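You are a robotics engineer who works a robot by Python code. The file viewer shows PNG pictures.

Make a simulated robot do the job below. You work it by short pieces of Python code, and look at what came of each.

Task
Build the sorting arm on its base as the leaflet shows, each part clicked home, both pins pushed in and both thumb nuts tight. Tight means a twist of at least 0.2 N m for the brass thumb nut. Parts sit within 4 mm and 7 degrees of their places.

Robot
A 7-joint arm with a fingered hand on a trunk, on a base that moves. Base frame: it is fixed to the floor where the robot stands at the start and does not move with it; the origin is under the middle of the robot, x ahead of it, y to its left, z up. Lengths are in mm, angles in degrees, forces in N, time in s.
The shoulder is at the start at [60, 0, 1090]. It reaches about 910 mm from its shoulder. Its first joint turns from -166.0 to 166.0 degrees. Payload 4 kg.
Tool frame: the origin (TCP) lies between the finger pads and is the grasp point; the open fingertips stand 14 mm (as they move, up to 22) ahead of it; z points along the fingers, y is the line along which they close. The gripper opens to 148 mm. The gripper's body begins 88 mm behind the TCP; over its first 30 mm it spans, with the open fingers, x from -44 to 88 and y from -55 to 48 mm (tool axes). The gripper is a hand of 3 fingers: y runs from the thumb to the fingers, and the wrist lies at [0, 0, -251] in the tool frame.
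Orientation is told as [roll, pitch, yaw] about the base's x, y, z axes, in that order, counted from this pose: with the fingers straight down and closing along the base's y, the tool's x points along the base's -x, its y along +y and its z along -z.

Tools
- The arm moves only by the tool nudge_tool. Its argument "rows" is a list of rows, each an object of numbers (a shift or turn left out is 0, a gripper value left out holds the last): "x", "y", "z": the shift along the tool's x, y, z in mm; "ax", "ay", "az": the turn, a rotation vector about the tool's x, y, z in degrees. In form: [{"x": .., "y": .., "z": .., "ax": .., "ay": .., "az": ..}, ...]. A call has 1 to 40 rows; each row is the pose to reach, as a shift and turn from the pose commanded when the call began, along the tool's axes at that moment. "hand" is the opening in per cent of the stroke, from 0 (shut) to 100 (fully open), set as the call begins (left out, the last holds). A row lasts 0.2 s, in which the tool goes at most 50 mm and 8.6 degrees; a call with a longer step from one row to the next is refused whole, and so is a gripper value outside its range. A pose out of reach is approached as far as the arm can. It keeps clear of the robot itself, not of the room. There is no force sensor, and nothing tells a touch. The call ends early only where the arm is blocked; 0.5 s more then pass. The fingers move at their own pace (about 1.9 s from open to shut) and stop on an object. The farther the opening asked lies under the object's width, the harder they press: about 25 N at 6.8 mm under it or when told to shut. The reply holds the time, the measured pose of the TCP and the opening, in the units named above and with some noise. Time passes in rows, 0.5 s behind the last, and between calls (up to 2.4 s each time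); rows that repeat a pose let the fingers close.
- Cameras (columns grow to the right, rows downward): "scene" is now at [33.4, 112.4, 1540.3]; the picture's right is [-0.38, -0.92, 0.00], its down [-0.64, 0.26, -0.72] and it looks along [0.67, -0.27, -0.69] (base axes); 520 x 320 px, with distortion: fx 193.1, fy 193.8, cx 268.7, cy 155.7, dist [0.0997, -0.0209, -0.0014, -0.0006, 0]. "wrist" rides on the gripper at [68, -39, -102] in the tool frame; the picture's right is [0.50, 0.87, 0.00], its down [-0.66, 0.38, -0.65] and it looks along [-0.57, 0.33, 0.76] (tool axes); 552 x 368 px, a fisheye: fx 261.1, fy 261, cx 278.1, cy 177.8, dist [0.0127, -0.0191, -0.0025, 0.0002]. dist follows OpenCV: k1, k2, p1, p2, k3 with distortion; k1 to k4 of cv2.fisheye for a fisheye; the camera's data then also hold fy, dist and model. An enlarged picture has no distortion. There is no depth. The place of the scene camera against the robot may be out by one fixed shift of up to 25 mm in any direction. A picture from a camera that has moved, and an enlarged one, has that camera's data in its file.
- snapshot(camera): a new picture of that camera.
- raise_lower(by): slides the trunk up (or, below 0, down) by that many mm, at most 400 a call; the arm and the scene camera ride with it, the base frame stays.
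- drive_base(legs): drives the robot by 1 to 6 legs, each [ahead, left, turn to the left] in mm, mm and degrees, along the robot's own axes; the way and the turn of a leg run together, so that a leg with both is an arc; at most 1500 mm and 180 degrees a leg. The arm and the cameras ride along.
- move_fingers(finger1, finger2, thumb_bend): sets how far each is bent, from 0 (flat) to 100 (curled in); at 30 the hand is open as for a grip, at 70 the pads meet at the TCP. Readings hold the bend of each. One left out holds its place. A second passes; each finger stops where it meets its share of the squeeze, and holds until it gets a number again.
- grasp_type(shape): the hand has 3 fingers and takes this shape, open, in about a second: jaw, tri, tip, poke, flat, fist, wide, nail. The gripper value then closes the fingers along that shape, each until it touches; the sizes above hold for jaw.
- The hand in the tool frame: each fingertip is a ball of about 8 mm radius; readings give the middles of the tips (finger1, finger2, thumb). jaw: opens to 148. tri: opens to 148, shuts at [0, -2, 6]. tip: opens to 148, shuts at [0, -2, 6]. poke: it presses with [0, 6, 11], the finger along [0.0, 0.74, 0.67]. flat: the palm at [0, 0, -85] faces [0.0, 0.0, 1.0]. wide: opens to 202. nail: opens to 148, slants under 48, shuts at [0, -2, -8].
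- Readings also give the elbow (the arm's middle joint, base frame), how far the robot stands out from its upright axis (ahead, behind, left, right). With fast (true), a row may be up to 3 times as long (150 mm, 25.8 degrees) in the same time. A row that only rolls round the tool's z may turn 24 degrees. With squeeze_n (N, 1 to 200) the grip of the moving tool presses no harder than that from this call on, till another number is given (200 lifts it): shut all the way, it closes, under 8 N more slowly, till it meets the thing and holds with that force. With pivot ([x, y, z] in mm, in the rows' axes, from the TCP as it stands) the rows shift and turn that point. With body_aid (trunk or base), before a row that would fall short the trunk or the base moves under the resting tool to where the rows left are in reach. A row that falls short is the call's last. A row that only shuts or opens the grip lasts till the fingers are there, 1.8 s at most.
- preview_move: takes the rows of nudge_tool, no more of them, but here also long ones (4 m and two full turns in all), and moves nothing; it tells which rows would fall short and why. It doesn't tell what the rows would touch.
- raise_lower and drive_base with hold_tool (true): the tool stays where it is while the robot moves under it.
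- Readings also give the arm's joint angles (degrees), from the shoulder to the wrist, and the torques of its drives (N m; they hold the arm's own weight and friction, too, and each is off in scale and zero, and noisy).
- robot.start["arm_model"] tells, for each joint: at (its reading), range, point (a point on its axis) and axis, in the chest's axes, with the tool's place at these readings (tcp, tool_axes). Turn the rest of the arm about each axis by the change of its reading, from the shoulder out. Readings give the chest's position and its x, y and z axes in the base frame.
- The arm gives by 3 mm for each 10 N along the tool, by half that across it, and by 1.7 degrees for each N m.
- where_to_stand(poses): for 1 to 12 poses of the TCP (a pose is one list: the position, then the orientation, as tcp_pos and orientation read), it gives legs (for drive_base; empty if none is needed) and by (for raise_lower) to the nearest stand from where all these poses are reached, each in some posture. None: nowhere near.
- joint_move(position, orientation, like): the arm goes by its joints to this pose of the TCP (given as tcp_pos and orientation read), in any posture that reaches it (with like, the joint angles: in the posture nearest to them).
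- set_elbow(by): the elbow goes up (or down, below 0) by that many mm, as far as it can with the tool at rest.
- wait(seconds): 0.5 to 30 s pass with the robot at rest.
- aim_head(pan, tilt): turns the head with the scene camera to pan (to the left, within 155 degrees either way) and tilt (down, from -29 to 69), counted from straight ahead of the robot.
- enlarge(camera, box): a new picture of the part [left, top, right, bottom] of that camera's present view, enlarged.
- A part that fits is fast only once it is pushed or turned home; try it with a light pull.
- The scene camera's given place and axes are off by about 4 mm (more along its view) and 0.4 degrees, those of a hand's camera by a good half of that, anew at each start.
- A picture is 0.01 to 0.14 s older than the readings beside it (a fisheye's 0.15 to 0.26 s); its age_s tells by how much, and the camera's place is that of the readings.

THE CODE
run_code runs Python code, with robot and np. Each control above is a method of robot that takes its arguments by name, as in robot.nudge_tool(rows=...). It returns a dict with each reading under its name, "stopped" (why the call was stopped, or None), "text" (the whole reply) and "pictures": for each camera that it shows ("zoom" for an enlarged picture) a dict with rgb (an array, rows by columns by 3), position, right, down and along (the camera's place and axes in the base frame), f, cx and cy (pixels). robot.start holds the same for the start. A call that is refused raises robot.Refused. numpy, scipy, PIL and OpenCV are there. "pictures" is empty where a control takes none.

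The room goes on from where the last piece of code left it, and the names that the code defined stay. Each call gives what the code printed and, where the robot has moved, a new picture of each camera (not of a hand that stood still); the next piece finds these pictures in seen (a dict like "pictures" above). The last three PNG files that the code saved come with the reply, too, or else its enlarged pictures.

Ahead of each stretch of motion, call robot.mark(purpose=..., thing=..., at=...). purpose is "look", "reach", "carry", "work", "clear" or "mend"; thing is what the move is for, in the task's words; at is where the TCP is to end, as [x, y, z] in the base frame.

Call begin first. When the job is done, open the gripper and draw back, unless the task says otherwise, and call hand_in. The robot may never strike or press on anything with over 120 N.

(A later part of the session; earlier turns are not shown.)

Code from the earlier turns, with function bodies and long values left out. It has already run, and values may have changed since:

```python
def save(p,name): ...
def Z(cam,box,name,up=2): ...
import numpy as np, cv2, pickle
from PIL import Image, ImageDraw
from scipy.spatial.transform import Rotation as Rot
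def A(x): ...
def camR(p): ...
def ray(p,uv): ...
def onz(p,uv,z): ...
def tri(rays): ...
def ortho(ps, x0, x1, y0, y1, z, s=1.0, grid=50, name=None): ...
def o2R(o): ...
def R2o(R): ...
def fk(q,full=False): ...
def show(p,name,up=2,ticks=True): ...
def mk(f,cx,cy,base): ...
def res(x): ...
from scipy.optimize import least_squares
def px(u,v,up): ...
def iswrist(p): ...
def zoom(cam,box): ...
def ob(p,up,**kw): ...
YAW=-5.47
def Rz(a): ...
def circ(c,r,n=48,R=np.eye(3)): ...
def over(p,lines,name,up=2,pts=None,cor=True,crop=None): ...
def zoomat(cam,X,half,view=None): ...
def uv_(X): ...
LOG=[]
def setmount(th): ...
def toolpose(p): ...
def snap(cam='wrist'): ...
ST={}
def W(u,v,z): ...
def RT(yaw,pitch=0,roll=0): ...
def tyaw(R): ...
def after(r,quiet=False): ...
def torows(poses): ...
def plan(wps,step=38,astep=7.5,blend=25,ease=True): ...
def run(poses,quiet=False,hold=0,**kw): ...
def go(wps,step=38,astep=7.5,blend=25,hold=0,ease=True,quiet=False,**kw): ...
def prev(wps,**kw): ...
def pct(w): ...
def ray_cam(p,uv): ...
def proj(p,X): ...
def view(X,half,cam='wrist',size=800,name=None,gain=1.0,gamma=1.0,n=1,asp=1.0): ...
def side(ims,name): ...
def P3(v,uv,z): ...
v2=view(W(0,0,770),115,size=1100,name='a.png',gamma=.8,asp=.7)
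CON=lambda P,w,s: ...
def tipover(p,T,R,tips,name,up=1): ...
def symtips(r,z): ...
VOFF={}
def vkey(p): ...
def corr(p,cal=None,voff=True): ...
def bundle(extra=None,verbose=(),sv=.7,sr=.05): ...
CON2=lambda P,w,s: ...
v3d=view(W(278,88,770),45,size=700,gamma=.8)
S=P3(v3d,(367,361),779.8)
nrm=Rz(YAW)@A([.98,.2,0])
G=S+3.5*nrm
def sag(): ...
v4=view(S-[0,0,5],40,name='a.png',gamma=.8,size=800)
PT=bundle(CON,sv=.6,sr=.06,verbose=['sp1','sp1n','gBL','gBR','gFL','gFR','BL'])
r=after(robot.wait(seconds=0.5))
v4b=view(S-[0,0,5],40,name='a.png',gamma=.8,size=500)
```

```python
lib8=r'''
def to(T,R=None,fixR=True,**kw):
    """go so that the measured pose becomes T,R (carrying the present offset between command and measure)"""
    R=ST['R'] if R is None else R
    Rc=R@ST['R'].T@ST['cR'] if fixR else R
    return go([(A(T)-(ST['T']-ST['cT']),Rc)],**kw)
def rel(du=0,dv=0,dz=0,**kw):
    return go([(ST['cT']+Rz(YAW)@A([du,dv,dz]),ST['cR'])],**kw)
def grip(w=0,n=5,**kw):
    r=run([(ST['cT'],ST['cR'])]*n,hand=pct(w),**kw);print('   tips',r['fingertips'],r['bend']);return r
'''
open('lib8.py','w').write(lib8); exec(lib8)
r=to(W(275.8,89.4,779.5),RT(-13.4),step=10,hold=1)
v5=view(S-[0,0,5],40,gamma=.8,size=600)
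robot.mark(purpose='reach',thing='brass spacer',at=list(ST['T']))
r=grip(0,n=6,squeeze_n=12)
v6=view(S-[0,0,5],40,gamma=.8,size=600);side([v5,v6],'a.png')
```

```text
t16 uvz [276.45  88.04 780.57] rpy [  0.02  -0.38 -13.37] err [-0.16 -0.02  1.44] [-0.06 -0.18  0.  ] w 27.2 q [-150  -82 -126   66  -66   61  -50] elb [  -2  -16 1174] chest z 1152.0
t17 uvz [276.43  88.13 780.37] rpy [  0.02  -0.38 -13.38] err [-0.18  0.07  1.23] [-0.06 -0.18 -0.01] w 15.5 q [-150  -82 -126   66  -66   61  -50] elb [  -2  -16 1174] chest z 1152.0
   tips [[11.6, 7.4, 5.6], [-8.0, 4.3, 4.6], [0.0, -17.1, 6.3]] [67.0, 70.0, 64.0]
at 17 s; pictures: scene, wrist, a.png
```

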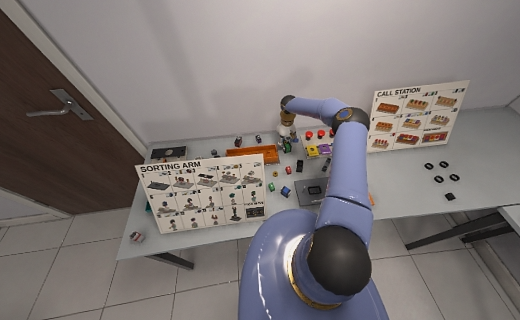

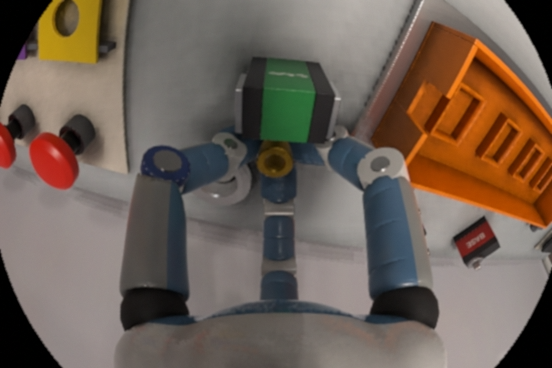

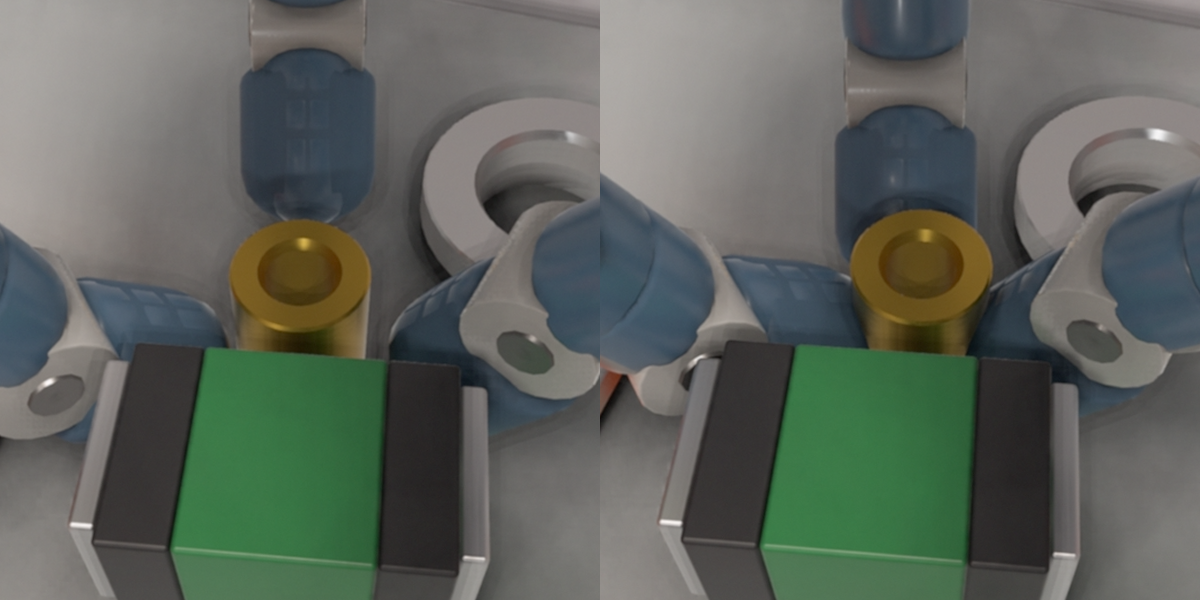

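```python
robot.mark(purpose='carry',thing='brass spacer',at=list(W(-1,61,792)))
r=go([(ST['cT']+Rz(YAW)@A([1,0,75]),RT(-13.4))],step=20,hold=1);print(r['fingertips'],r['bend'])
v7=view(ST['T']-[0,0,15],35,gamma=.8,size=700);s7=view(ST['T']-[0,0,5],50,cam='scene',gamma=.8,size=700);side([v7,s7],'a.png')
```

```text
t19 uvz [276.25  87.54 853.31] rpy [ -0.12   0.26 -13.46] err [-1.36 -0.52 -0.82] [-0.05  0.28 -0.06] w 14.1 q [-148  -75 -124   69  -61   66  -50] elb [  -8  -21 1222] chest z 1152.6
[[11.6, 7.4, 5.6], [-7.7, 5.7, 6.5], [0.0, -17.1, 6.3]] [67.0, 69.0, 65.0]
at 19 s; pictures: scene, wrist, a.png
```

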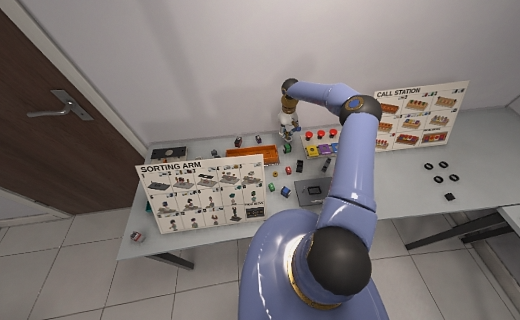

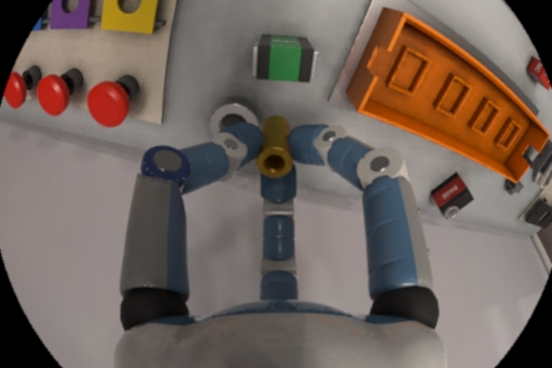

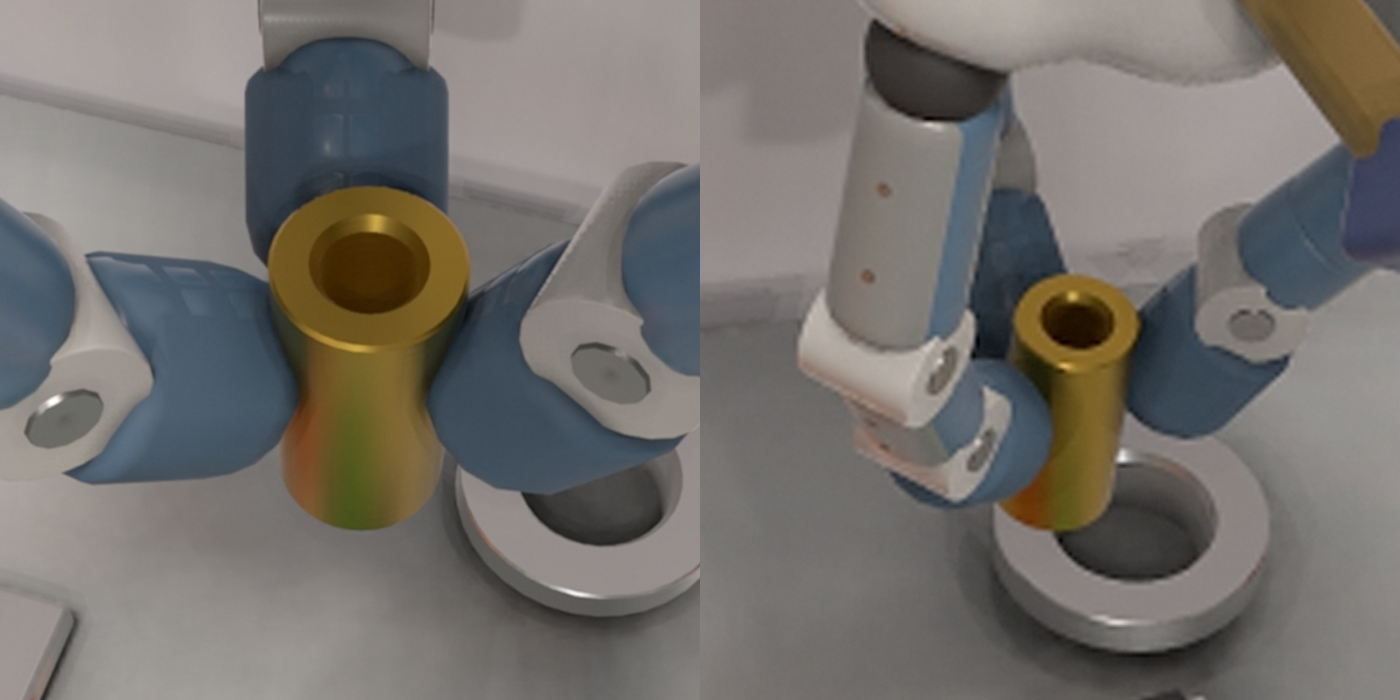

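```python
lib9=r'''
from scipy.ndimage import map_coordinates, gaussian_filter
def seg(a,b,n=None,trim=.8):
    a=A(a);b=A(b);L=np.linalg.norm(b-a);n=n or 14;t=np.linspace(min(trim/L,.3),1-min(trim/L,.3),n)[:,None]
    return (a+(b-a)*t,np.tile((b-a)/L,(n,1)))
def rect(z,sx,sy,cx=0,cy=0):
    c=[(cx+a*sx/2,cy+b*sy/2,z) for a,b in((-1,-1),(1,-1),(1,1),(-1,1))];return [seg(c[i],c[(i+1)%4]) for i in range(4)]
def verts(z0,z1,sx,sy,cx=0,cy=0): return [seg((cx+a*sx/2,cy+b*sy/2,z0),(cx+a*sx/2,cy+b*sy/2,z1),10) for a,b in((-1,-1),(1,-1),(1,1),(-1,1))]
def boxe(z0,z1,sx,sy,cx=0,cy=0): return rect(z0,sx,sy,cx,cy)+rect(z1,sx,sy,cx,cy)+verts(z0,z1,sx,sy,cx,cy)
AX={'z':np.eye(3),'x':A([[0,0,1],[1,0,0],[0,1,0]]),'y':A([[0,1,0],[0,0,1],[1,0,0]])}
def ring(c,r,ax='z',n=40):
    t=np.linspace(0,2*np.pi,n,endpoint=False);M=AX[ax]
    return [(A(c)+np.c_[r*np.cos(t),r*np.sin(t),0*t]@M.T,np.c_[-np.sin(t),np.cos(t),0*t]@M.T)]
def sil(c,h,r,cam,ax='z',n=12):
    M=AX[ax];q=(cam-A(c))@M;D=np.hypot(q[0],q[1]);a=np.arctan2(q[1],q[0]);b=np.arccos(min(1,r/max(D,1e-6)))
    return [seg(A(c)+M@[r*np.cos(a+s*b),r*np.sin(a+s*b),0],A(c)+M@[r*np.cos(a+s*b),r*np.sin(a+s*b),h],n) for s in(-1,1)]
def B(z0,z1,sx,sy,cx=0,cy=0): return ('b',A([cx-sx/2,cy-sy/2,z0]),A([cx+sx/2,cy+sy/2,z1]))
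def C(c,h,r,ax='z'): return ('c',A(c),h,r,ax)
def hidden(P,cam,occ):
    D=cam-P;D/=np.linalg.norm(D,axis=1,keepdims=True);hid=np.zeros(len(P),bool);e=.12
    for o in occ:
        if o[0]=='b':
            with np.errstate(all='ignore'): t0=(o[1]+e-P)/D;t1=(o[2]-e-P)/D
            lo=np.minimum(t0,t1).max(1);hi=np.maximum(t0,t1).min(1);hid|=(hi>np.maximum(lo,0))
        else:
            M=AX[o[4]];p=(P-o[1])@M;d=D@M;a=(d[:,:2]**2).sum(1)+1e-12;b=(p[:,:2]*d[:,:2]).sum(1);c=(p[:,:2]**2).sum(1)-(o[3]-e)**2
            di=b*b-a*c;ok=di>0;sq=np.sqrt(np.maximum(di,0))
            with np.errstate(all='ignore'): z0=(min(0,o[2])+e-p[:,2])/d[:,2];z1=(max(0,o[2])-e-p[:,2])/d[:,2]
            lo=np.maximum((-b-sq)/a,np.minimum(z0,z1));hi=np.minimum((-b+sq)/a,np.maximum(z0,z1));hid|=ok&(hi>np.maximum(lo,0))
    return hid
def fingerballs(tips):
    out=[]
    for t in tips:
        t=A(t);r=np.hypot(t[0],t[1]);e=A([t[0]/r,t[1]/r,0]);b=36*e+[0,0,-88]
        d=t-b;L=np.linalg.norm(d);h=np.sqrt(max(52**2-(L/2)**2,0));n=A([e[0]*d[2],e[1]*d[2],-(d@e)])/L;k=b+d/2+h*n
        for s in np.linspace(0,1,10): out+=[np.r_[t+(k-t)*s,10.+2*(s>.25)],np.r_[k+(b-k)*s,13.]]
    return A(out)
def fhidden(Pw,cam,v):
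    if v.get('tips') is None: return np.zeros(len(Pw),bool)
    T,R=v['tool'];Bs=fingerballs(v['tips']);c=T+Bs[:,:3]@R.T;D=cam-Pw;L=np.linalg.norm(D,axis=1,keepdims=True);D=D/L
    w=c[None]-Pw[:,None];t=(w*D[:,None]).sum(2);dist=np.linalg.norm(w-t[...,None]*D[:,None],axis=2)
    return ((dist<Bs[None,:,3])&(t>0)).any(1)
_view=globals().get('_view',view)
def view(*a,**k):
    v=_view(*a,**k);v['tips']=A(ST['r']['fingertips']);return v
def poseR(x): return Rz(YAW)@Rot.from_euler('xy',x[3:5],degrees=True).as_matrix()@Rz(x[5])
def fit(model,views,x0,sd=(3,3,3,.01,.01,5),dims={},dsd={},wins=(14,9,6,4,3),held=None,name=None,quiet=False,vsd=0.0,thr=1.5,crop=None):
    """x = u,v,z,roll,pitch,yaw (table frame). held=(T,R): pose is meant at that tool pose and rides with the tool."""
    x0=A(x0);keys=list(dsd);nv=len(views);p0=np.r_[x0,[dims[k] for k in keys],np.zeros(3*nv)];p=p0.copy()
    sds=np.r_[sd,[dsd[k] for k in keys],np.repeat([max(vsd,1e-3) if v['cam']=='wrist' else 1.5 for v in views],3)]
    qs=[corr(v) for v in views];ims=[gaussian_filter(v['rgb'].astype(np.float32),(1.2,1.2,0)) for v in views]
    def geo(p,i):
        d=dict(dims);d.update(zip(keys,p[6:]));T=W(*p[:3]);R=poseR(p)
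        if held is not None:
            Ti,Ri=views[i]['tool'];M=Ri@held[1].T;T=Ti+M@(T-held[0]);R=M@R
        T=T+p[6+len(keys)+3*i:][:3]
        cam=R.T@(qs[i]['position']-T);E,occ=model(d,cam);P=np.concatenate([e[0] for e in E]);D=np.concatenate([e[1] for e in E])
        return P,D,cam,occ,T,R
    for w in wins:
        M=[]
        for i,v in enumerate(views):
            P,D,cam,occ,T,R=geo(p,i);Pw=T+P@R.T;uv=proj(qs[i],Pw);t=proj(qs[i],Pw+D@R.T*.1)-uv;t/=np.linalg.norm(t,axis=1,keepdims=True)+1e-12;n=np.c_[-t[:,1],t[:,0]]
            H,Wd=v['rgb'].shape[:2];vis=~hidden(P,cam,occ)&~fhidden(Pw,qs[i]['position'],v)&(uv>3).all(1)&(uv[:,0]<Wd-4)&(uv[:,1]<H-4)
            s=np.arange(-w-1,w+1.01,.5);G=uv[:,None,None]+s[None,:,None,None]*n[:,None,None]+A([-3,-1.5,0,1.5,3])[None,None,:,None]*t[:,None,None]
            I=np.stack([map_coordinates(ims[i][...,c],[G[...,1],G[...,0]],order=1,mode='nearest').mean(2) for c in range(3)],-1)
            g=np.linalg.norm(I[:,2:]-I[:,:-2],axis=2);ss=s[1:-1];pk=np.zeros_like(g,bool);pk[:,1:-1]=(g[:,1:-1]>=g[:,:-2])&(g[:,1:-1]>=g[:,2:])
            sc=np.sqrt(g)*pk*np.exp(-.5*(ss/(w*.7))**2);j=sc.argmax(1);gj=g[np.arange(len(j)),j];ok=vis&(sc.max(1)>0)&(gj>thr)
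            M.append((ok,uv+ss[j][:,None]*n,n,np.clip(gj/8,.35,1),vis))
        def res(p):
            out=[]
            for i in range(nv):
                ok,m,n,wt,_=M[i];P,D,cam,occ,T,R=geo(p,i);e=((proj(qs[i],T+P[ok]@R.T)-m[ok])*n[ok]).sum(1);c=max(1.2,w/3.5)
                out.append(wt[ok]*np.sign(e)*c*np.sqrt(np.log1p((e/c)**2))/2.5)
            return np.concatenate(out+[(p-p0)/sds])
        r=least_squares(res,p,x_scale=np.minimum(sds,1),diff_step=None,max_nfev=25);p=r.x
    s_=np.sqrt(np.diag(np.linalg.inv(r.jac.T@r.jac)));d=dict(dims);d.update(zip(keys,p[6:]))
    if not quiet: print('fit',p[:6],'+-',s_[:6],{k:round(float(d[k]),2) for k in keys},'n',[int(m[0].sum()) for m in M],'rms',round(float(np.sqrt(np.mean(r.fun[:-len(p)]**2))*2.5),2),*(['voff',p[6+len(keys):]] if vsd or any(v['cam']=='scene' for v in views) else []))
    if name:
        out=[]
        for i,v in enumerate(views):
            P,D,cam,occ,T,R=geo(p,i);uv=proj(qs[i],T+P@R.T);im=Image.fromarray(v['rgb']);dr=ImageDraw.Draw(im)
            for k,(a,b) in enumerate(uv):
                if M[i][4][k]: dr.rectangle([round(a)-1,round(b)-1,round(a)+1,round(b)+1],fill='lime' if M[i][0][k] and abs((uv[k]-M[i][1][k])@M[i][2][k])<1.6 else 'red')
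            if crop:
                lo=np.maximum(uv.min(0)-crop,0);hi=np.minimum(uv.max(0)+crop,im.size);im=im.crop([int(lo[0]),int(lo[1]),int(hi[0]),int(hi[1])])
            out.append(im)
        side(out,name)
    return p[:6],d
def m_tube(d,cam):
    r,h,ri=d['r'],d['h'],d['ri']
    return ring((0,0,h),r)+ring((0,0,h),ri)+ring((0,0,0),r)+sil((0,0,0),h,r,cam),[C((0,0,0),h,r)]
'''
open('lib9.py','w').write(lib9); exec(lib9)
def symt(r): return A(symtips(r,5.5))
v3d['tips']=symt(30);v4b['tips']=symt(21);v5['tips']=symt(21);v7['tips']=s7['tips']=A(r['fingertips'])
x,DS=fit(m_tube,[v3d,v4b,v5],[272.9,88.8,744,0,0,0],sd=(2,2,2,.01,.01,.01),dims=dict(r=8.7,h=36,ri=5.2),dsd=dict(r=1,h=2,ri=1),name='a.png',crop=40)
t=uv_(ST['T']);x,_=fit(m_tube,[v7],[t[0]-2,t[1]-2,t[2]-35,0,0,0],sd=(3,3,2,5,5,.01),dims=DS,wins=(25,16,10,6,4,3),name='b.png',crop=40);print(t)
```

```text
fit [272.51  89.37 745.54  -0.     0.     0.  ] +- [0.07 0.05 0.63 0.01 0.01 0.01] {'r': 8.92, 'h': 36.77, 'ri': 5.32} n [123, 94, 37] rms 0.78
fit [275.18  85.97 819.49   1.45  -1.87   0.  ] +- [0.25 0.12 0.47 0.19 0.26 0.01] {} n [98] rms 0.87
[276.25  87.54 853.31]
at 19 s; pictures: a.png, b.png
```

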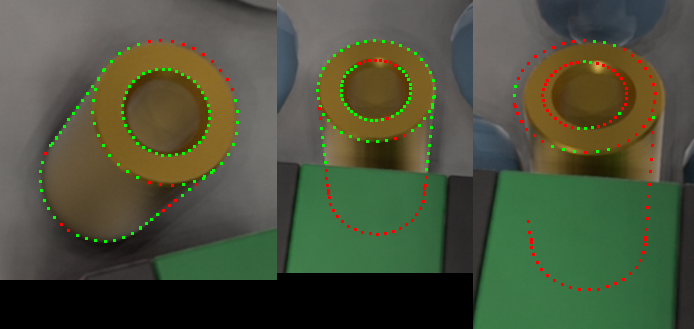

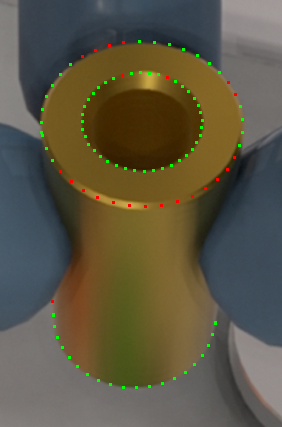

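```python
for n,uv in dict(gBL=(136,345),gBR=(460,366),gFL=(95,541),gFR=(459,566)).items():
    print(n,uv_(P3(v5,uv,PT[n][2]))-uv_(PT[n]))
ob(v5,1,gBL=(136,345),gBR=(460,366),gFL=(95,541),gFR=(459,566))
for l in LOG: print(l['tcp']-l['T'],l['o']-R2o(l['R']),'cmd err',(l['T']-l['cT'])@Rz(YAW))
for k,e in VOFF.items(): print(k,e)
```

```text
gBL [ 0.55 -0.13  0.  ]
gBR [ 1.24 -0.57  0.  ]
gFL [ 0.57 -0.41  0.  ]
gFR [ 1.37 -0.35  0.  ]
[ 0.61 -1.12  1.26] [ 0.07 -0.16 -0.07] cmd err [-2.16 -0.64 -0.16]
[-0.64 -2.33 -0.03] [-0.03  0.04 -0.05] cmd err [-1.45 -0.05 -1.47]
[-0.45 -2.17  0.08] [-0.05  0.01 -0.03] cmd err [-1.41 -0.31 -1.38]
[-0.14 -3.02  0.51] [ 0.01 -0.07  0.06] cmd err [-0.85  1.31  0.42]
[-0.08 -2.95  0.56] [ 0.04  0.01 -0.01] cmd err [-0.81  1.34  0.37]
[-0.08 -2.29  0.53] [0.18 0.08 0.04] cmd err [-0.16 -0.02  1.44]
[-0.07 -2.37  0.53] [0.18 0.08 0.05] cmd err [-0.18  0.07  1.23]
[ 0.16 -3.41  2.09] [ 0.12 -0.06  0.13] cmd err [-1.36 -0.52 -0.82]
('scene', np.float64(33.4), np.float64(112.4), np.float64(1540.3)) [-0.02  0.24 -0.09  0.02  0.02  0.04]
('scene', np.float64(101.6), np.float64(-312.3), np.float64(1584.5)) [-0.03 -0.07 -0.06 -0.01 -0.   -0.03]
('scene', np.float64(102.0), np.float64(-312.2), np.float64(1583.5)) [ 0.04 -0.16  0.1  -0.03 -0.02 -0.01]
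('wrist', np.float64(114.8), np.float64(-304.3), np.float64(1125.1)) [ 0.56 -0.63  0.06  0.   -0.04 -0.07]
('wrist', np.float64(148.1), np.float64(-761.6), np.float64(1187.4)) [-0.53 -0.24  0.06 -0.02  0.04 -0.06]
('wrist', np.float64(329.7), np.float64(-596.6), np.float64(1007.2)) [ 0.05  0.67  0.59  0.03 -0.01  0.14]
('wrist', np.float64(622.5), np.float64(-560.2), np.float64(910.0)) [ 0.49 -0.32 -0.75 -0.   -0.01 -0.04]
('wrist', np.float64(660.7), np.float64(-500.6), np.float64(925.7)) [-0.21  0.08 -0.05 -0.    0.01  0.02]
('wrist', np.float64(660.8), np.float64(-500.4), np.float64(925.7)) [-0.35  0.42  0.13  0.01  0.01  0.01]
at 19 s; pictures: none, as the robot has not moved
```

```python
lib10=r'''
HELD={}
def setheld(x,tool=None):
    T,R=tool or (ST['T'],ST['R']);HELD['t']=R.T@(W(*x[:3])-T);HELD['R']=R.T@poseR(A(x));print('held',HELD['t'])
def heldx(tool=None):
    T,R=tool or (ST['T'],ST['R']);P=T+R@HELD['t'];M=Rz(-YAW)@R@HELD['R']
    a=Rot.from_matrix(M).as_euler('zxy',degrees=True)
    return np.r_[uv_(P),a[1],a[2],a[0]]
def toolfor(x):
    R=poseR(A(x))@HELD['R'].T;return W(*x[:3])-R@HELD['t'],R
def place(x,via=(),carry=True,**kw):
    T,R=toolfor(x)
    if carry: T=T-(ST['T']-ST['cT']);R=R@ST['R'].T@ST['cR']
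    r=go(list(via)+[(T,R)],**kw);print('   part at',heldx());return r
def m_post(d,cam):
    r,h=d['r'],d['h']
    return ring((0,0,h),d['rt'])+sil((0,0,0),h-14,r,cam,n=16)+sil((0,0,h-12),10,d['r2'],cam,n=6)+ring((0,0,0),r,n=24),[C((0,0,0),h-13,r),C((0,0,h-13),13,d['rt'])]
'''
open('lib10.py','w').write(lib10); exec(lib10)
setheld(x);print(heldx(),uv_(PT['PL']),uv_(PT['PR']))
pl=uv_(PT['PL'])
r=place([pl[0],pl[1],pl[2]+25,0,0,0],via=[(W(240,85,880),RT(-13.4))],carry=False,hold=2)
v8=view(W(pl[0],pl[1],815),45,gamma=.8,size=800,name='a.png',asp=1.3)
```

```text
held [ 0.52 -1.71 33.83]
[275.18  85.97 819.49   1.45  -1.87   0.  ] [ -1.55  60.55 814.71] [ -2.57 -67.61 814.72]
t22 uvz [ -0.27  62.57 874.7 ] rpy [ -1.89   1.78 -13.52] err [-0.89 -0.4   1.27] [ 0.08  0.02 -0.01] w 15.2 q [-119  -48 -122  135  -72   44  -24] elb [-154  -91 1362] chest z 1151.6
   part at [ -2.45  60.19 840.98   0.08   0.02  -0.01]
at 22 s; pictures: scene, wrist, a.png
```

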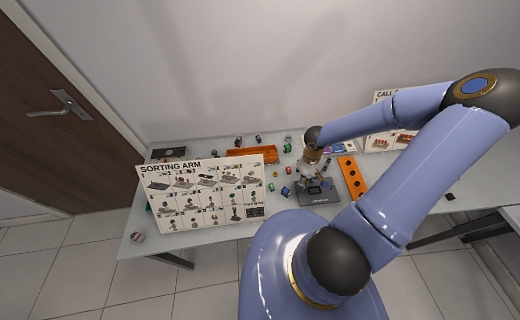

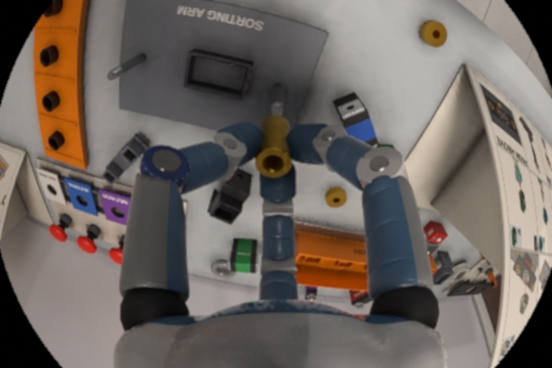

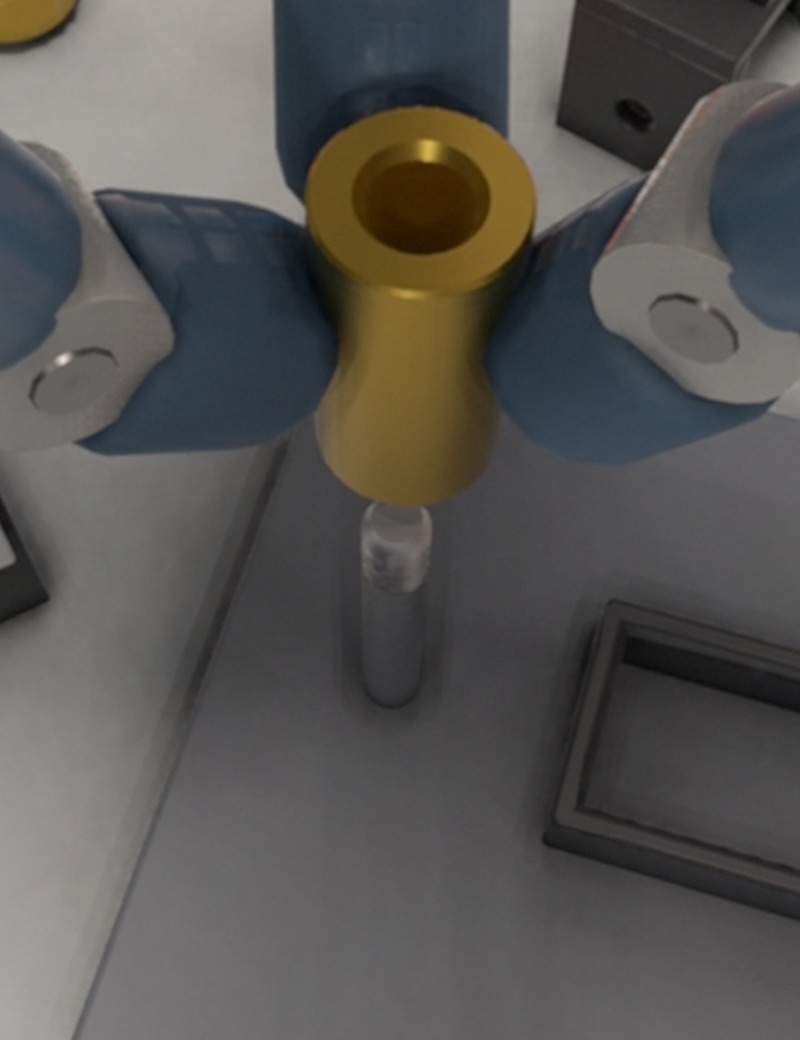

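```python
lib11=r'''
def m_base(d,cam):
    E=rect(0,d['sx'],d['sy']);E=[seg(e[0][0]-e[1][0]*.8,e[0][-1]+e[1][0]*.8,30) for e in E];occ=[B(-12,0,d['sx'],d['sy'])]
    for s in(-1,1):
        c=A([0,s*d['pv'],0]);E+=ring(c+[0,0,d['ph']],d['rt'],n=20)+sil(c,d['ph']-14,d['r'],cam,n=12)+ring(c,d['r'],n=20);occ+=[C(c,d['ph']-13,d['r']),C(c+[0,0,d['ph']-13],13,d['rt'])]
    E+=rect(d['kh'],d['kx'],d['ky'],0,d['kv'])+rect(0,d['kx'],d['ky'],0,d['kv']);occ+=[B(0,d['kh'],d['kx'],d['ky'],0,d['kv'])]
    return E,occ
'''
open('lib11.py','w').write(lib11); exec(lib11)
v8b=view(W(0,0,770),115,size=1100,gamma=.8,asp=.7);v2['tips']=symt(82)
DB=dict(sx=119,sy=179,pv=64,ph=56.8,rt=3.5,r=4,kh=14,kx=32,ky=53.5,kv=10.5)
xb,DB=fit(m_base,[v2,v8b,v8],[-2,-3.5,758,0,0,-.5],sd=(2,2,2,.01,.01,1),dims=DB,dsd={k:1 for k in DB},name='a.png',vsd=.5,crop=10)
Image.open('a.png').resize((1900,int(1900*Image.open('a.png').height/Image.open('a.png').width))).save('a.png')
s8=view(ST['T']-[0,0,40],60,cam='scene',gamma=.8,size=600)
xs,_=fit(m_tube,[v8,s8],heldx(),sd=(2,2,2,3,3,.01),dims=DS,name='b.png',crop=60)
```

```text
fit [ -2.61  -3.41 759.65  -0.     0.    -0.3 ] +- [0.4  0.31 0.89 0.01 0.01 0.05] {'sx': 118.79, 'sy': 179.47, 'pv': 64.07, 'ph': 56.66, 'rt': 2.95, 'r': 3.86, 'kh': 13.79, 'kx': 32.46, 'ky': 53.14, 'kv': 10.58} n [292, 257, 111] rms 0.55 voff [ 0.35 -0.23 -0.56 -0.24  0.05  0.59 -0.15  0.2   0.08]
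fit [ -2.71  59.93 840.97   0.38   0.99  -0.01] +- [0.22 0.13 0.4  0.18 0.22 0.01] {} n [94, 74] rms 0.72 voff [ 0.   -0.    0.   -0.58  0.39 -0.73]
at 22 s; pictures: a.png, b.png
```

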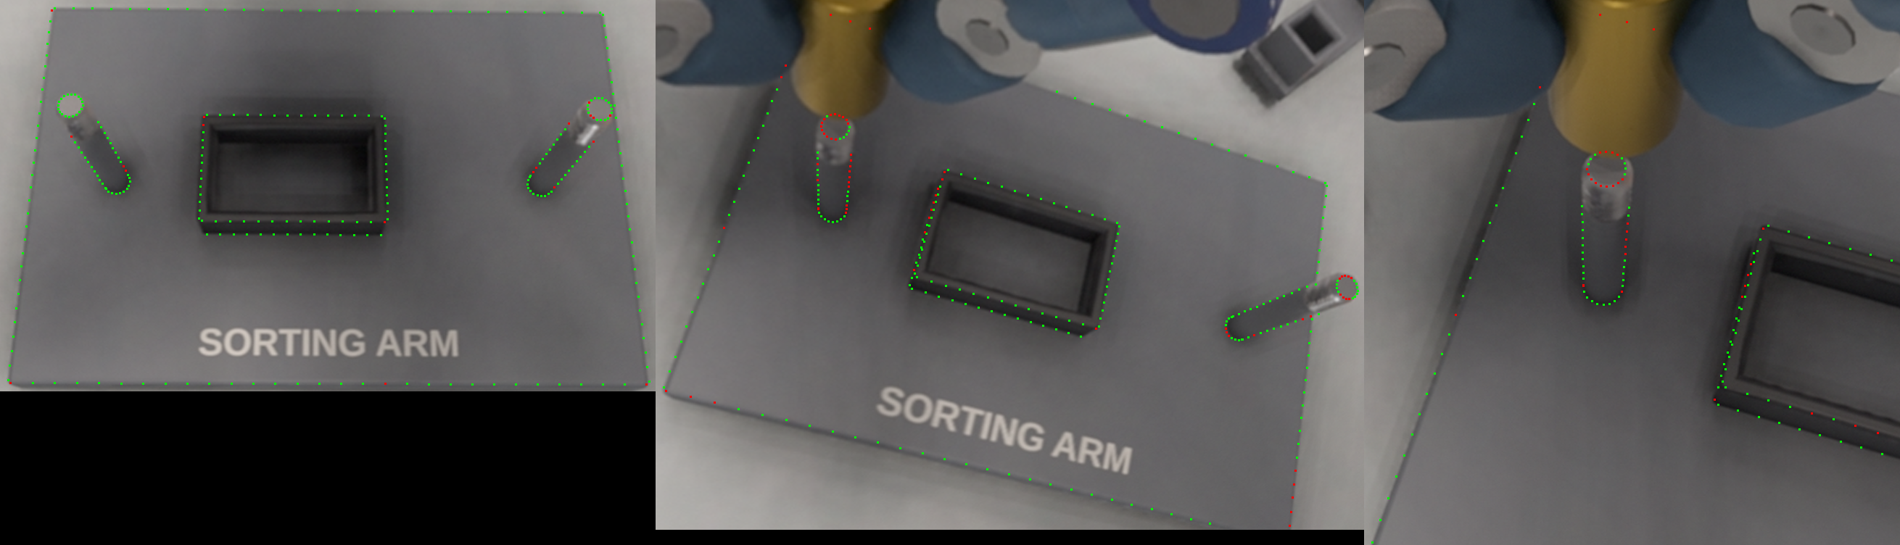

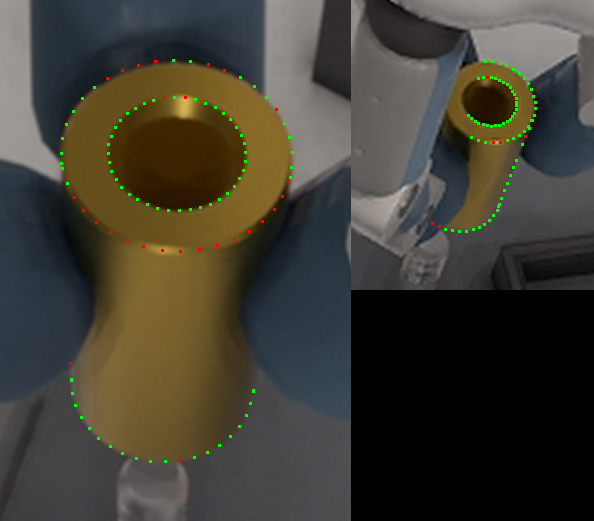

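```python
xs[4]=0.7;setheld(xs)
POST={'L':A([-2.4,60.7]),'R':A([-3.1,-67.4])};ZB=759.7;ZP=816.4
r=place([*POST['L'],ZP+3,0,0,0],step=10,hold=1)
h=heldx()
if np.linalg.norm(h[:2]-POST['L'])>.5: r=place([*POST['L'],ZP+1,0,0,0],step=10,hold=1)
r=place([*POST['L'],ZP-7,0,0,0],step=4,hold=1)
v9=view(W(*POST['L'],825),35,gamma=.8,size=600,name='a.png',asp=1.2)
```

```text
held [ 0.7  -2.03 33.86]
t23 uvz [  1.    63.9  853.11] rpy [ -2.27   0.78 -13.49] err [ 0.48 -0.07  1.23] [-0.14 -0.16  0.01] w 14.2 q [-122  -51 -126  135  -79   42  -18] elb [-137  -87 1349] chest z 1151.6
   part at [ -0.92  60.9  819.37  -0.22  -0.18   0.02]
t24 uvz [ -1.18  62.6  850.05] rpy [ -2.3    1.42 -13.66] err [-0.32 -1.05  0.14] [-0.24  0.29 -0.13] w 14.1 q [-122  -51 -127  135  -78   42  -19] elb [-135  -94 1347] chest z 1151.6
   part at [ -3.47  59.67 816.33  -0.1    0.45  -0.14]
t25 uvz [  0.38  63.88 842.19] rpy [ -1.76   0.81 -13.6 ] err [ 0.43 -0.74 -0.81] [ 0.04  0.02 -0.23] w 14.2 q [-123  -52 -129  135  -81   40  -17] elb [-129  -89 1345] chest z 1152.9
   part at [ -1.49  61.17 808.43   0.28  -0.27  -0.1 ]
at 25 s; pictures: scene, wrist, a.png
```

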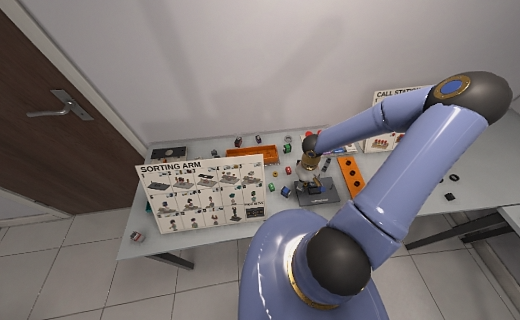

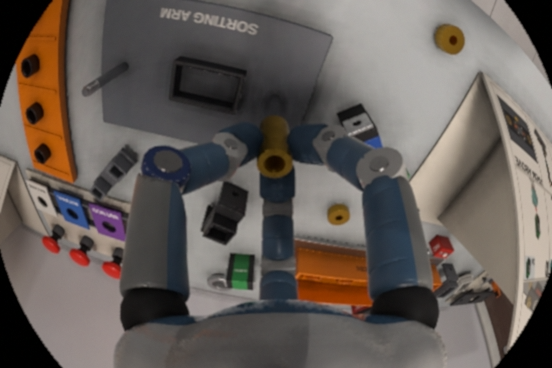

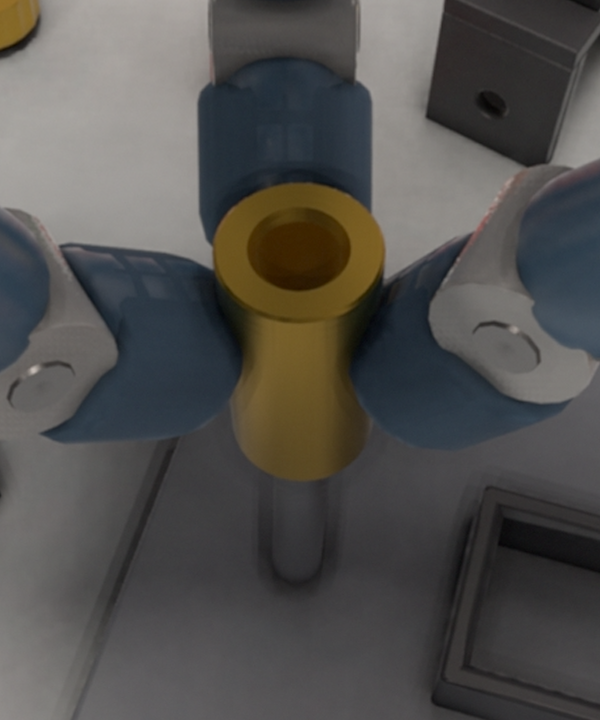

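```python
lib12=r'''
def down(x,**kw):
    """bring the held part's origin to x (u,v,z), keeping the commanded orientation"""
    d=W(*x[:3])-(ST['T']+ST['R']@HELD['t']);r=go([(ST['cT']+d,ST['cR'])],**kw);print('   part at',heldx());return r
def push(dz,du=0,dv=0,step=2,hold=1,**kw):
    r=rel(du,dv,-dz,step=step,hold=hold,ease=False,**kw);print('   part at',heldx());return r
'''
open('lib12.py','w').write(lib12); exec(lib12)
r=down([*POST['L'],ZB+1],step=12,hold=1)
robot.mark(purpose='work',thing='brass spacer',at=list(ST['T']-[0,0,1]))
r=push(4.5)
v10=view(W(*POST['L'],785),35,gamma=.8,size=600,asp=1.2)
xs,_=fit(m_tube,[v10],heldx(),sd=(2,2,3,1,1,.01),dims=DS,name='a.png')
```

```text
t26 uvz [ -1.44  64.16 796.69] rpy [ -1.74   0.91 -13.49] err [-0.49  0.01  1.41] [ 0.09  0.11 -0.12] w 15.2 q [-123  -63 -130  132  -94   45  -10] elb [-116 -122 1285] chest z 1153.3
   part at [ -3.37  61.48 762.92   0.33  -0.18   0.01]
t27 uvz [  0.38  64.02 792.64] rpy [ -1.82   0.83 -13.51] err [ 1.34 -0.12  1.86] [-0.01  0.05 -0.13] w 16.1 q [-123  -64 -130  132  -94   45  -10] elb [-112 -123 1281] chest z 1153.3
   part at [ -1.5   61.29 758.88   0.23  -0.24  -0.  ]
fit [ -0.95  60.91 760.04  -0.11  -0.13  -0.  ] +- [0.36 0.19 0.57 0.28 0.38 0.01] {} n [95] rms 0.64
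at 27 s; pictures: scene, wrist, a.png
```

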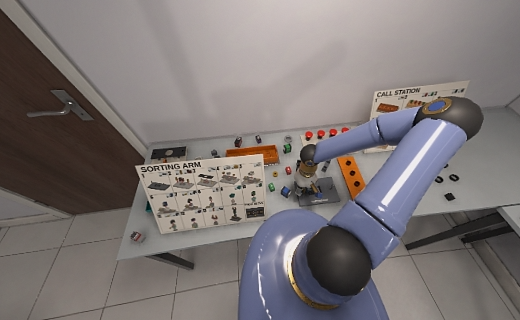

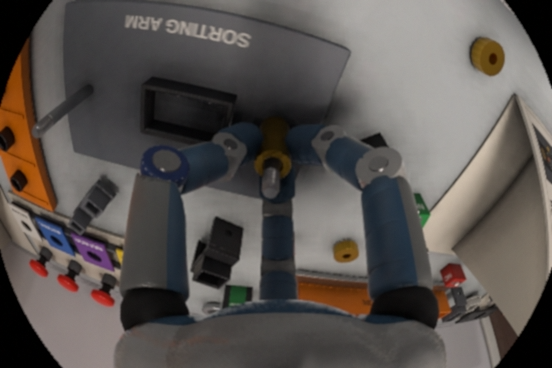

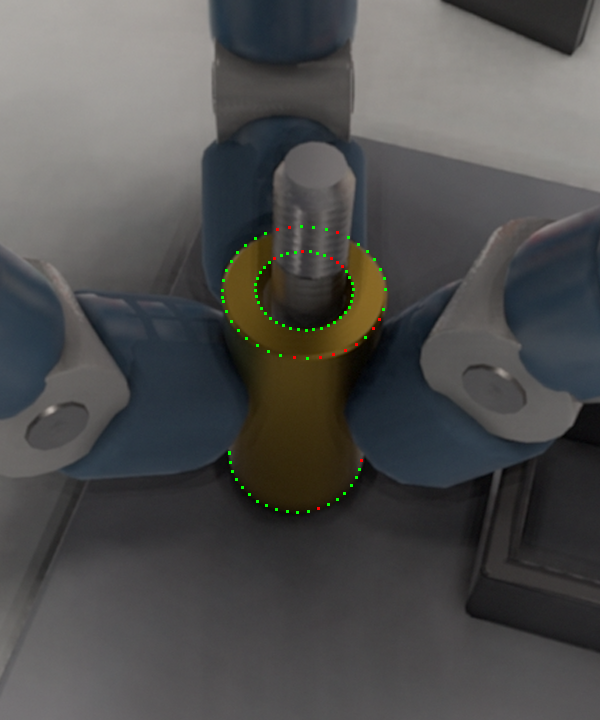

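```python
def basefit(name=None,X=None,half=100):
    v=view(W(-2.6,-3.4,770) if X is None else X,half,size=900,gamma=.8,asp=.8)
    x,_=fit(m_base,[v],[-2.6,-3.4,759.7,0,0,-.3],sd=(2,2,2,.01,.01,.3),dims=DB,name=name,wins=(8,5,3));return x
basefit()
r=push(3.5)
basefit('b.png')
v10=view(W(*POST['L'],785),35,gamma=.8,size=600,asp=1.2)
xs,_=fit(m_tube,[v10],heldx(),sd=(2,2,3,.2,.2,.01),dims=DS)
```

```text
fit [ -0.85  -3.36 759.76  -0.     0.    -0.14] +- [0.11 0.11 0.14 0.01 0.01 0.09] {} n [202] rms 0.66
t28 uvz [ -0.72  64.79 792.63] rpy [ -1.84   0.82 -13.43] err [0.24 0.64 5.35] [-0.03  0.05 -0.05] w 16.7 q [-123  -64 -130  132  -95   45   -9] elb [-111 -120 1282] chest z 1153.3
   part at [ -2.6   62.04 758.87   0.21  -0.24   0.08]
fit [ -1.74  -2.7  760.48  -0.     0.    -0.12] +- [0.11 0.12 0.15 0.01 0.01 0.08] {} n [209] rms 0.66
fit [ -2.09  61.66 761.09   0.14  -0.25   0.08] +- [0.36 0.14 0.52 0.16 0.18 0.01] {} n [99] rms 0.65
at 28 s; pictures: scene, wrist, b.png
```

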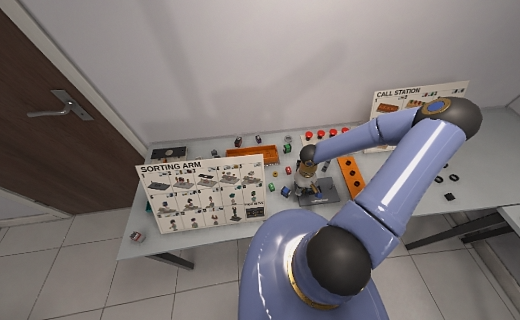

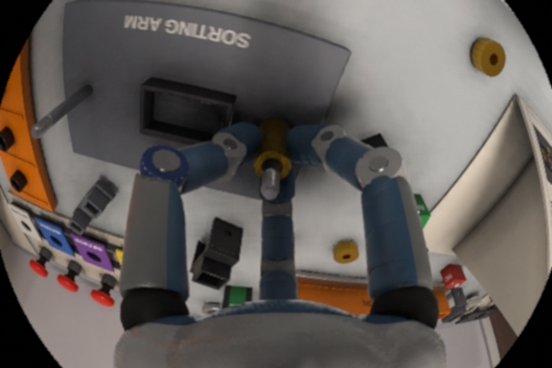

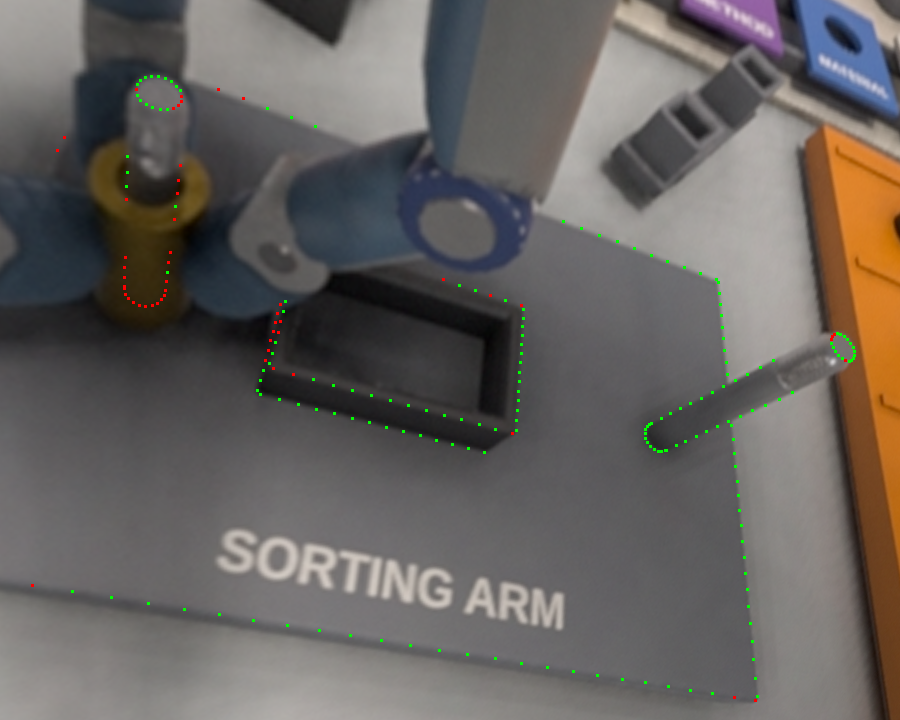

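```python
r=push(-7.0,step=3)
xb_=basefit()
v10=view(W(*POST['L'],785),35,gamma=.8,size=600,asp=1.2)
xs,_=fit(m_tube,[v10],heldx(),sd=(2,2,3,.2,.2,.01),dims=DS,name='a.png');print('gap',xs[2]-xb_[2])
```

```text
t29 uvz [ -1.31  63.88 795.39] rpy [ -1.62   0.89 -13.47] err [-0.35 -0.27  1.11] [ 0.2   0.06 -0.1 ] w 16.4 q [-123  -63 -130  132  -94   45  -10] elb [-113 -121 1284] chest z 1153.1
   part at [ -3.2   61.26 761.62   0.44  -0.23   0.04]
fit [ -2.12  -3.75 761.22   0.     0.    -0.21] +- [0.11 0.11 0.15 0.01 0.01 0.09] {} n [203] rms 0.66
fit [ -2.6   60.59 763.05   0.29  -0.24   0.04] +- [0.31 0.13 0.48 0.16 0.17 0.01] {} n [97] rms 0.65
gap 1.8235636855439452
at 29 s; pictures: scene, wrist, a.png
```

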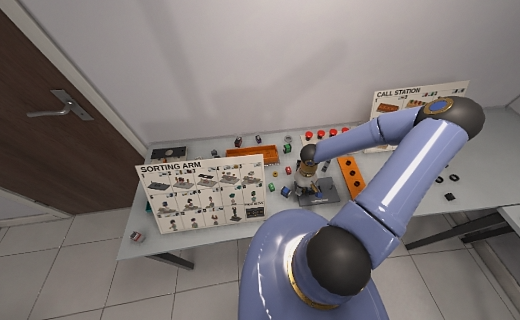

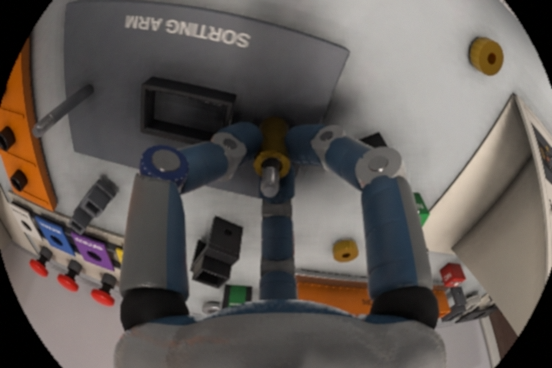

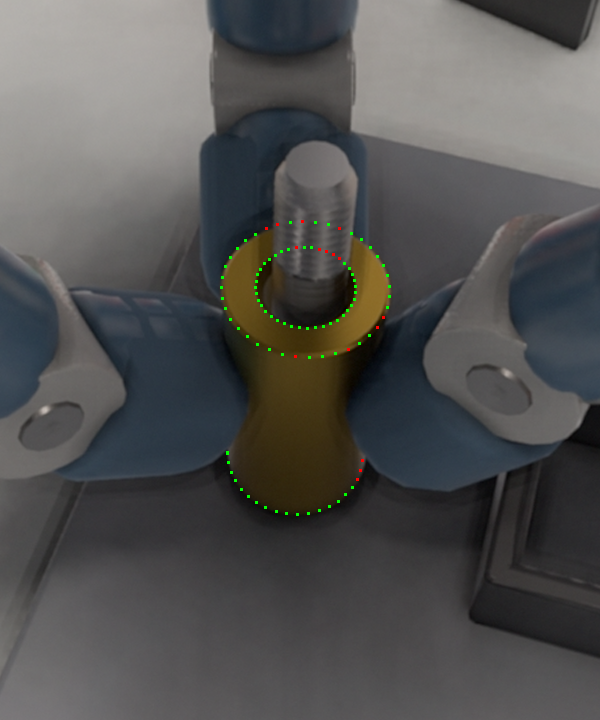

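```python
def gapcheck():
    xb_=basefit();v=view(W(*POST['L'],785),35,gamma=.8,size=600,asp=1.2)
    xs,_=fit(m_tube,[v],heldx(),sd=(2,2,3,.2,.2,.01),dims=DS,quiet=True);print('gap',round(xs[2]-xb_[2],2),'tool above plate',round(ST['T'][2]-xb_[2],2),'cmd',round(ST['cT'][2],2),ST['r']['joint torques'])
gapcheck()
r=push(11,step=2.5,squeeze_n=200,hand=0);gapcheck()
r=push(-12,step=4);gapcheck()
```

```text
fit [ -2.11  -3.75 761.24   0.     0.    -0.22] +- [0.11 0.12 0.15 0.01 0.01 0.09] {} n [201] rms 0.67
gap 1.79 tool above plate 34.15 cmd 794.28 [-0.5, 12.88, 5.13, 1.47, 0.63, -0.07, 0.0]
t31 uvz [ -1.54  64.4  788.78] rpy [ -1.78   0.64 -13.42] err [-0.58  0.26  5.5 ] [-0.01 -0.14 -0.05] w 18.0 q [-123  -64 -131  132  -96   45   -9] elb [-110 -119 1279] chest z 1154.2
   part at [ -3.3   61.66 755.01   0.23  -0.43   0.08]
fit [ -1.71  -3.32 759.77  -0.     0.    -0.12] +- [0.11 0.11 0.14 0.01 0.01 0.08] {} n [204] rms 0.65
gap -5.11 tool above plate 29.01 cmd 783.28 [-0.51, 9.05, 2.07, 1.14, 0.34, -0.25, 0.09]
t32 uvz [ -1.68  64.12 795.79] rpy [ -1.74   0.83 -13.55] err [-0.72 -0.03  0.51] [ 0.07  0.03 -0.17] w 16.6 q [-122  -63 -130  133  -94   45  -10] elb [-114 -122 1282] chest z 1152.7
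   part at [ -3.55  61.43 762.02   0.31  -0.26  -0.04]
fit [ -1.95  -4.12 760.83  -0.     0.    -0.19] +- [0.11 0.11 0.14 0.01 0.01 0.08] {} n [203] rms 0.64
gap 0.11 tool above plate 34.96 cmd 795.28 [-0.15, 12.83, 4.39, 1.27, 0.5, 0.3, 0.07]
at 32 s; pictures: scene, wrist, 166_zoom.png, 170_zoom.png, 172_zoom.png
```

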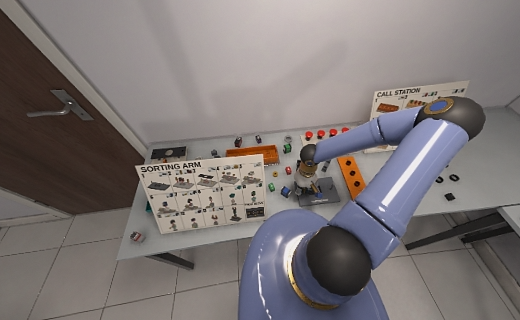

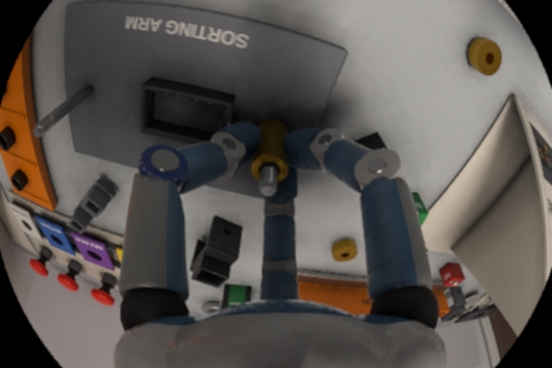

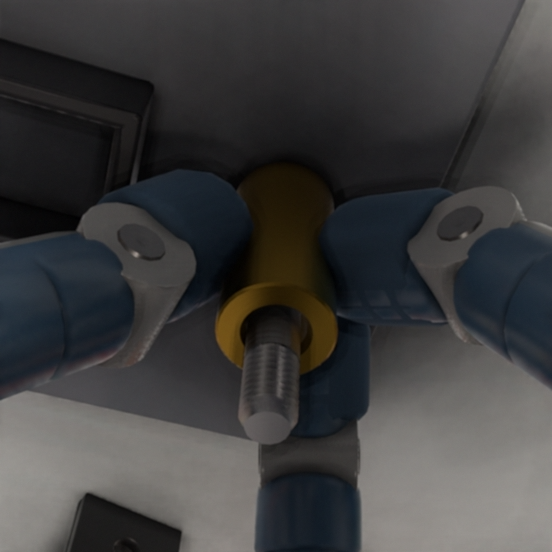

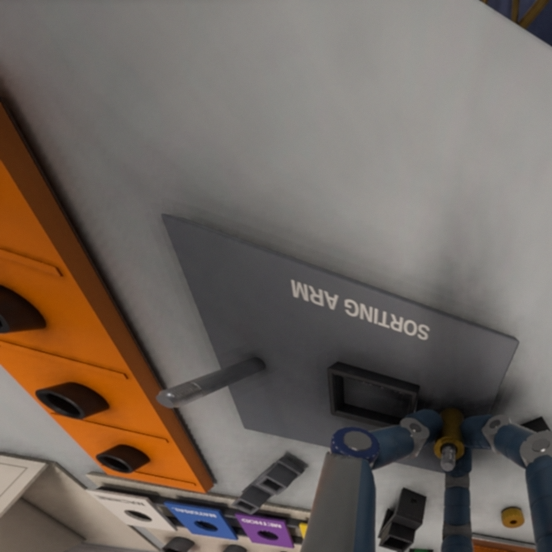

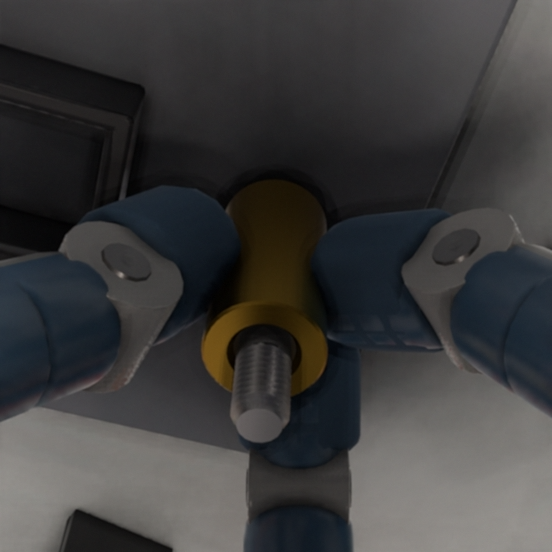

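```python
v=view(W(*POST['L'],785),35,gamma=.8,size=500,asp=1.2)
h=heldx();h[2]+=4
xs,_=fit(m_tube,[v],h,sd=(2,2,3,.2,.2,.01),dims=DS,name='b.png')
r=push(6,step=4)
robot.mark(purpose='clear',thing='brass spacer',at=list(W(0,64,880)))
r=grip(36,n=3)
r=rel(0,0,85,step=30)
s=view(W(*POST['L'],785),60,cam='scene',gamma=.8,size=500);v=view(W(*POST['L'],785),45,gamma=.8,size=500);side([s,v],'a.png')
```

```text
fit [ -2.29  59.99 766.35   0.41  -0.24  -0.04] +- [0.31 0.13 0.51 0.16 0.17 0.01] {} n [95] rms 0.67
t33 uvz [ -2.56  65.55 789.61] rpy [ -1.8    0.95 -13.59] err [-1.6   1.4   0.33] [ 0.04  0.16 -0.21] w 16.6 q [-123  -64 -130  132  -95   45   -9] elb [-111 -121 1278] chest z 1152.7
   part at [ -4.51  62.84 755.85   0.28  -0.13  -0.08]
t34 uvz [ -2.81  65.83 791.37] rpy [ -1.82   0.88 -13.46] err [-1.85  1.68  2.1 ] [ 0.01  0.1  -0.08] w 36.6 q [-123  -64 -130  132  -95   45   -9] elb [-115 -123 1279] chest z 1152.7
   tips [[21.7, 12.6, 5.6], [-22.7, 12.8, 6.4], [0.3, -26.1, 6.0]] [61.0, 60.0, 60.0]
t36 uvz [ -2.41  66.02 873.81] rpy [ -1.81   0.77 -13.52] err [-1.45  1.87 -0.47] [-0.02 -0.01 -0.15] w 36.6 q [-116  -52 -118  136  -77   48  -20] elb [-157 -109 1346] chest z 1152.8
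at 36 s; pictures: scene, wrist, b.png, a.png
```

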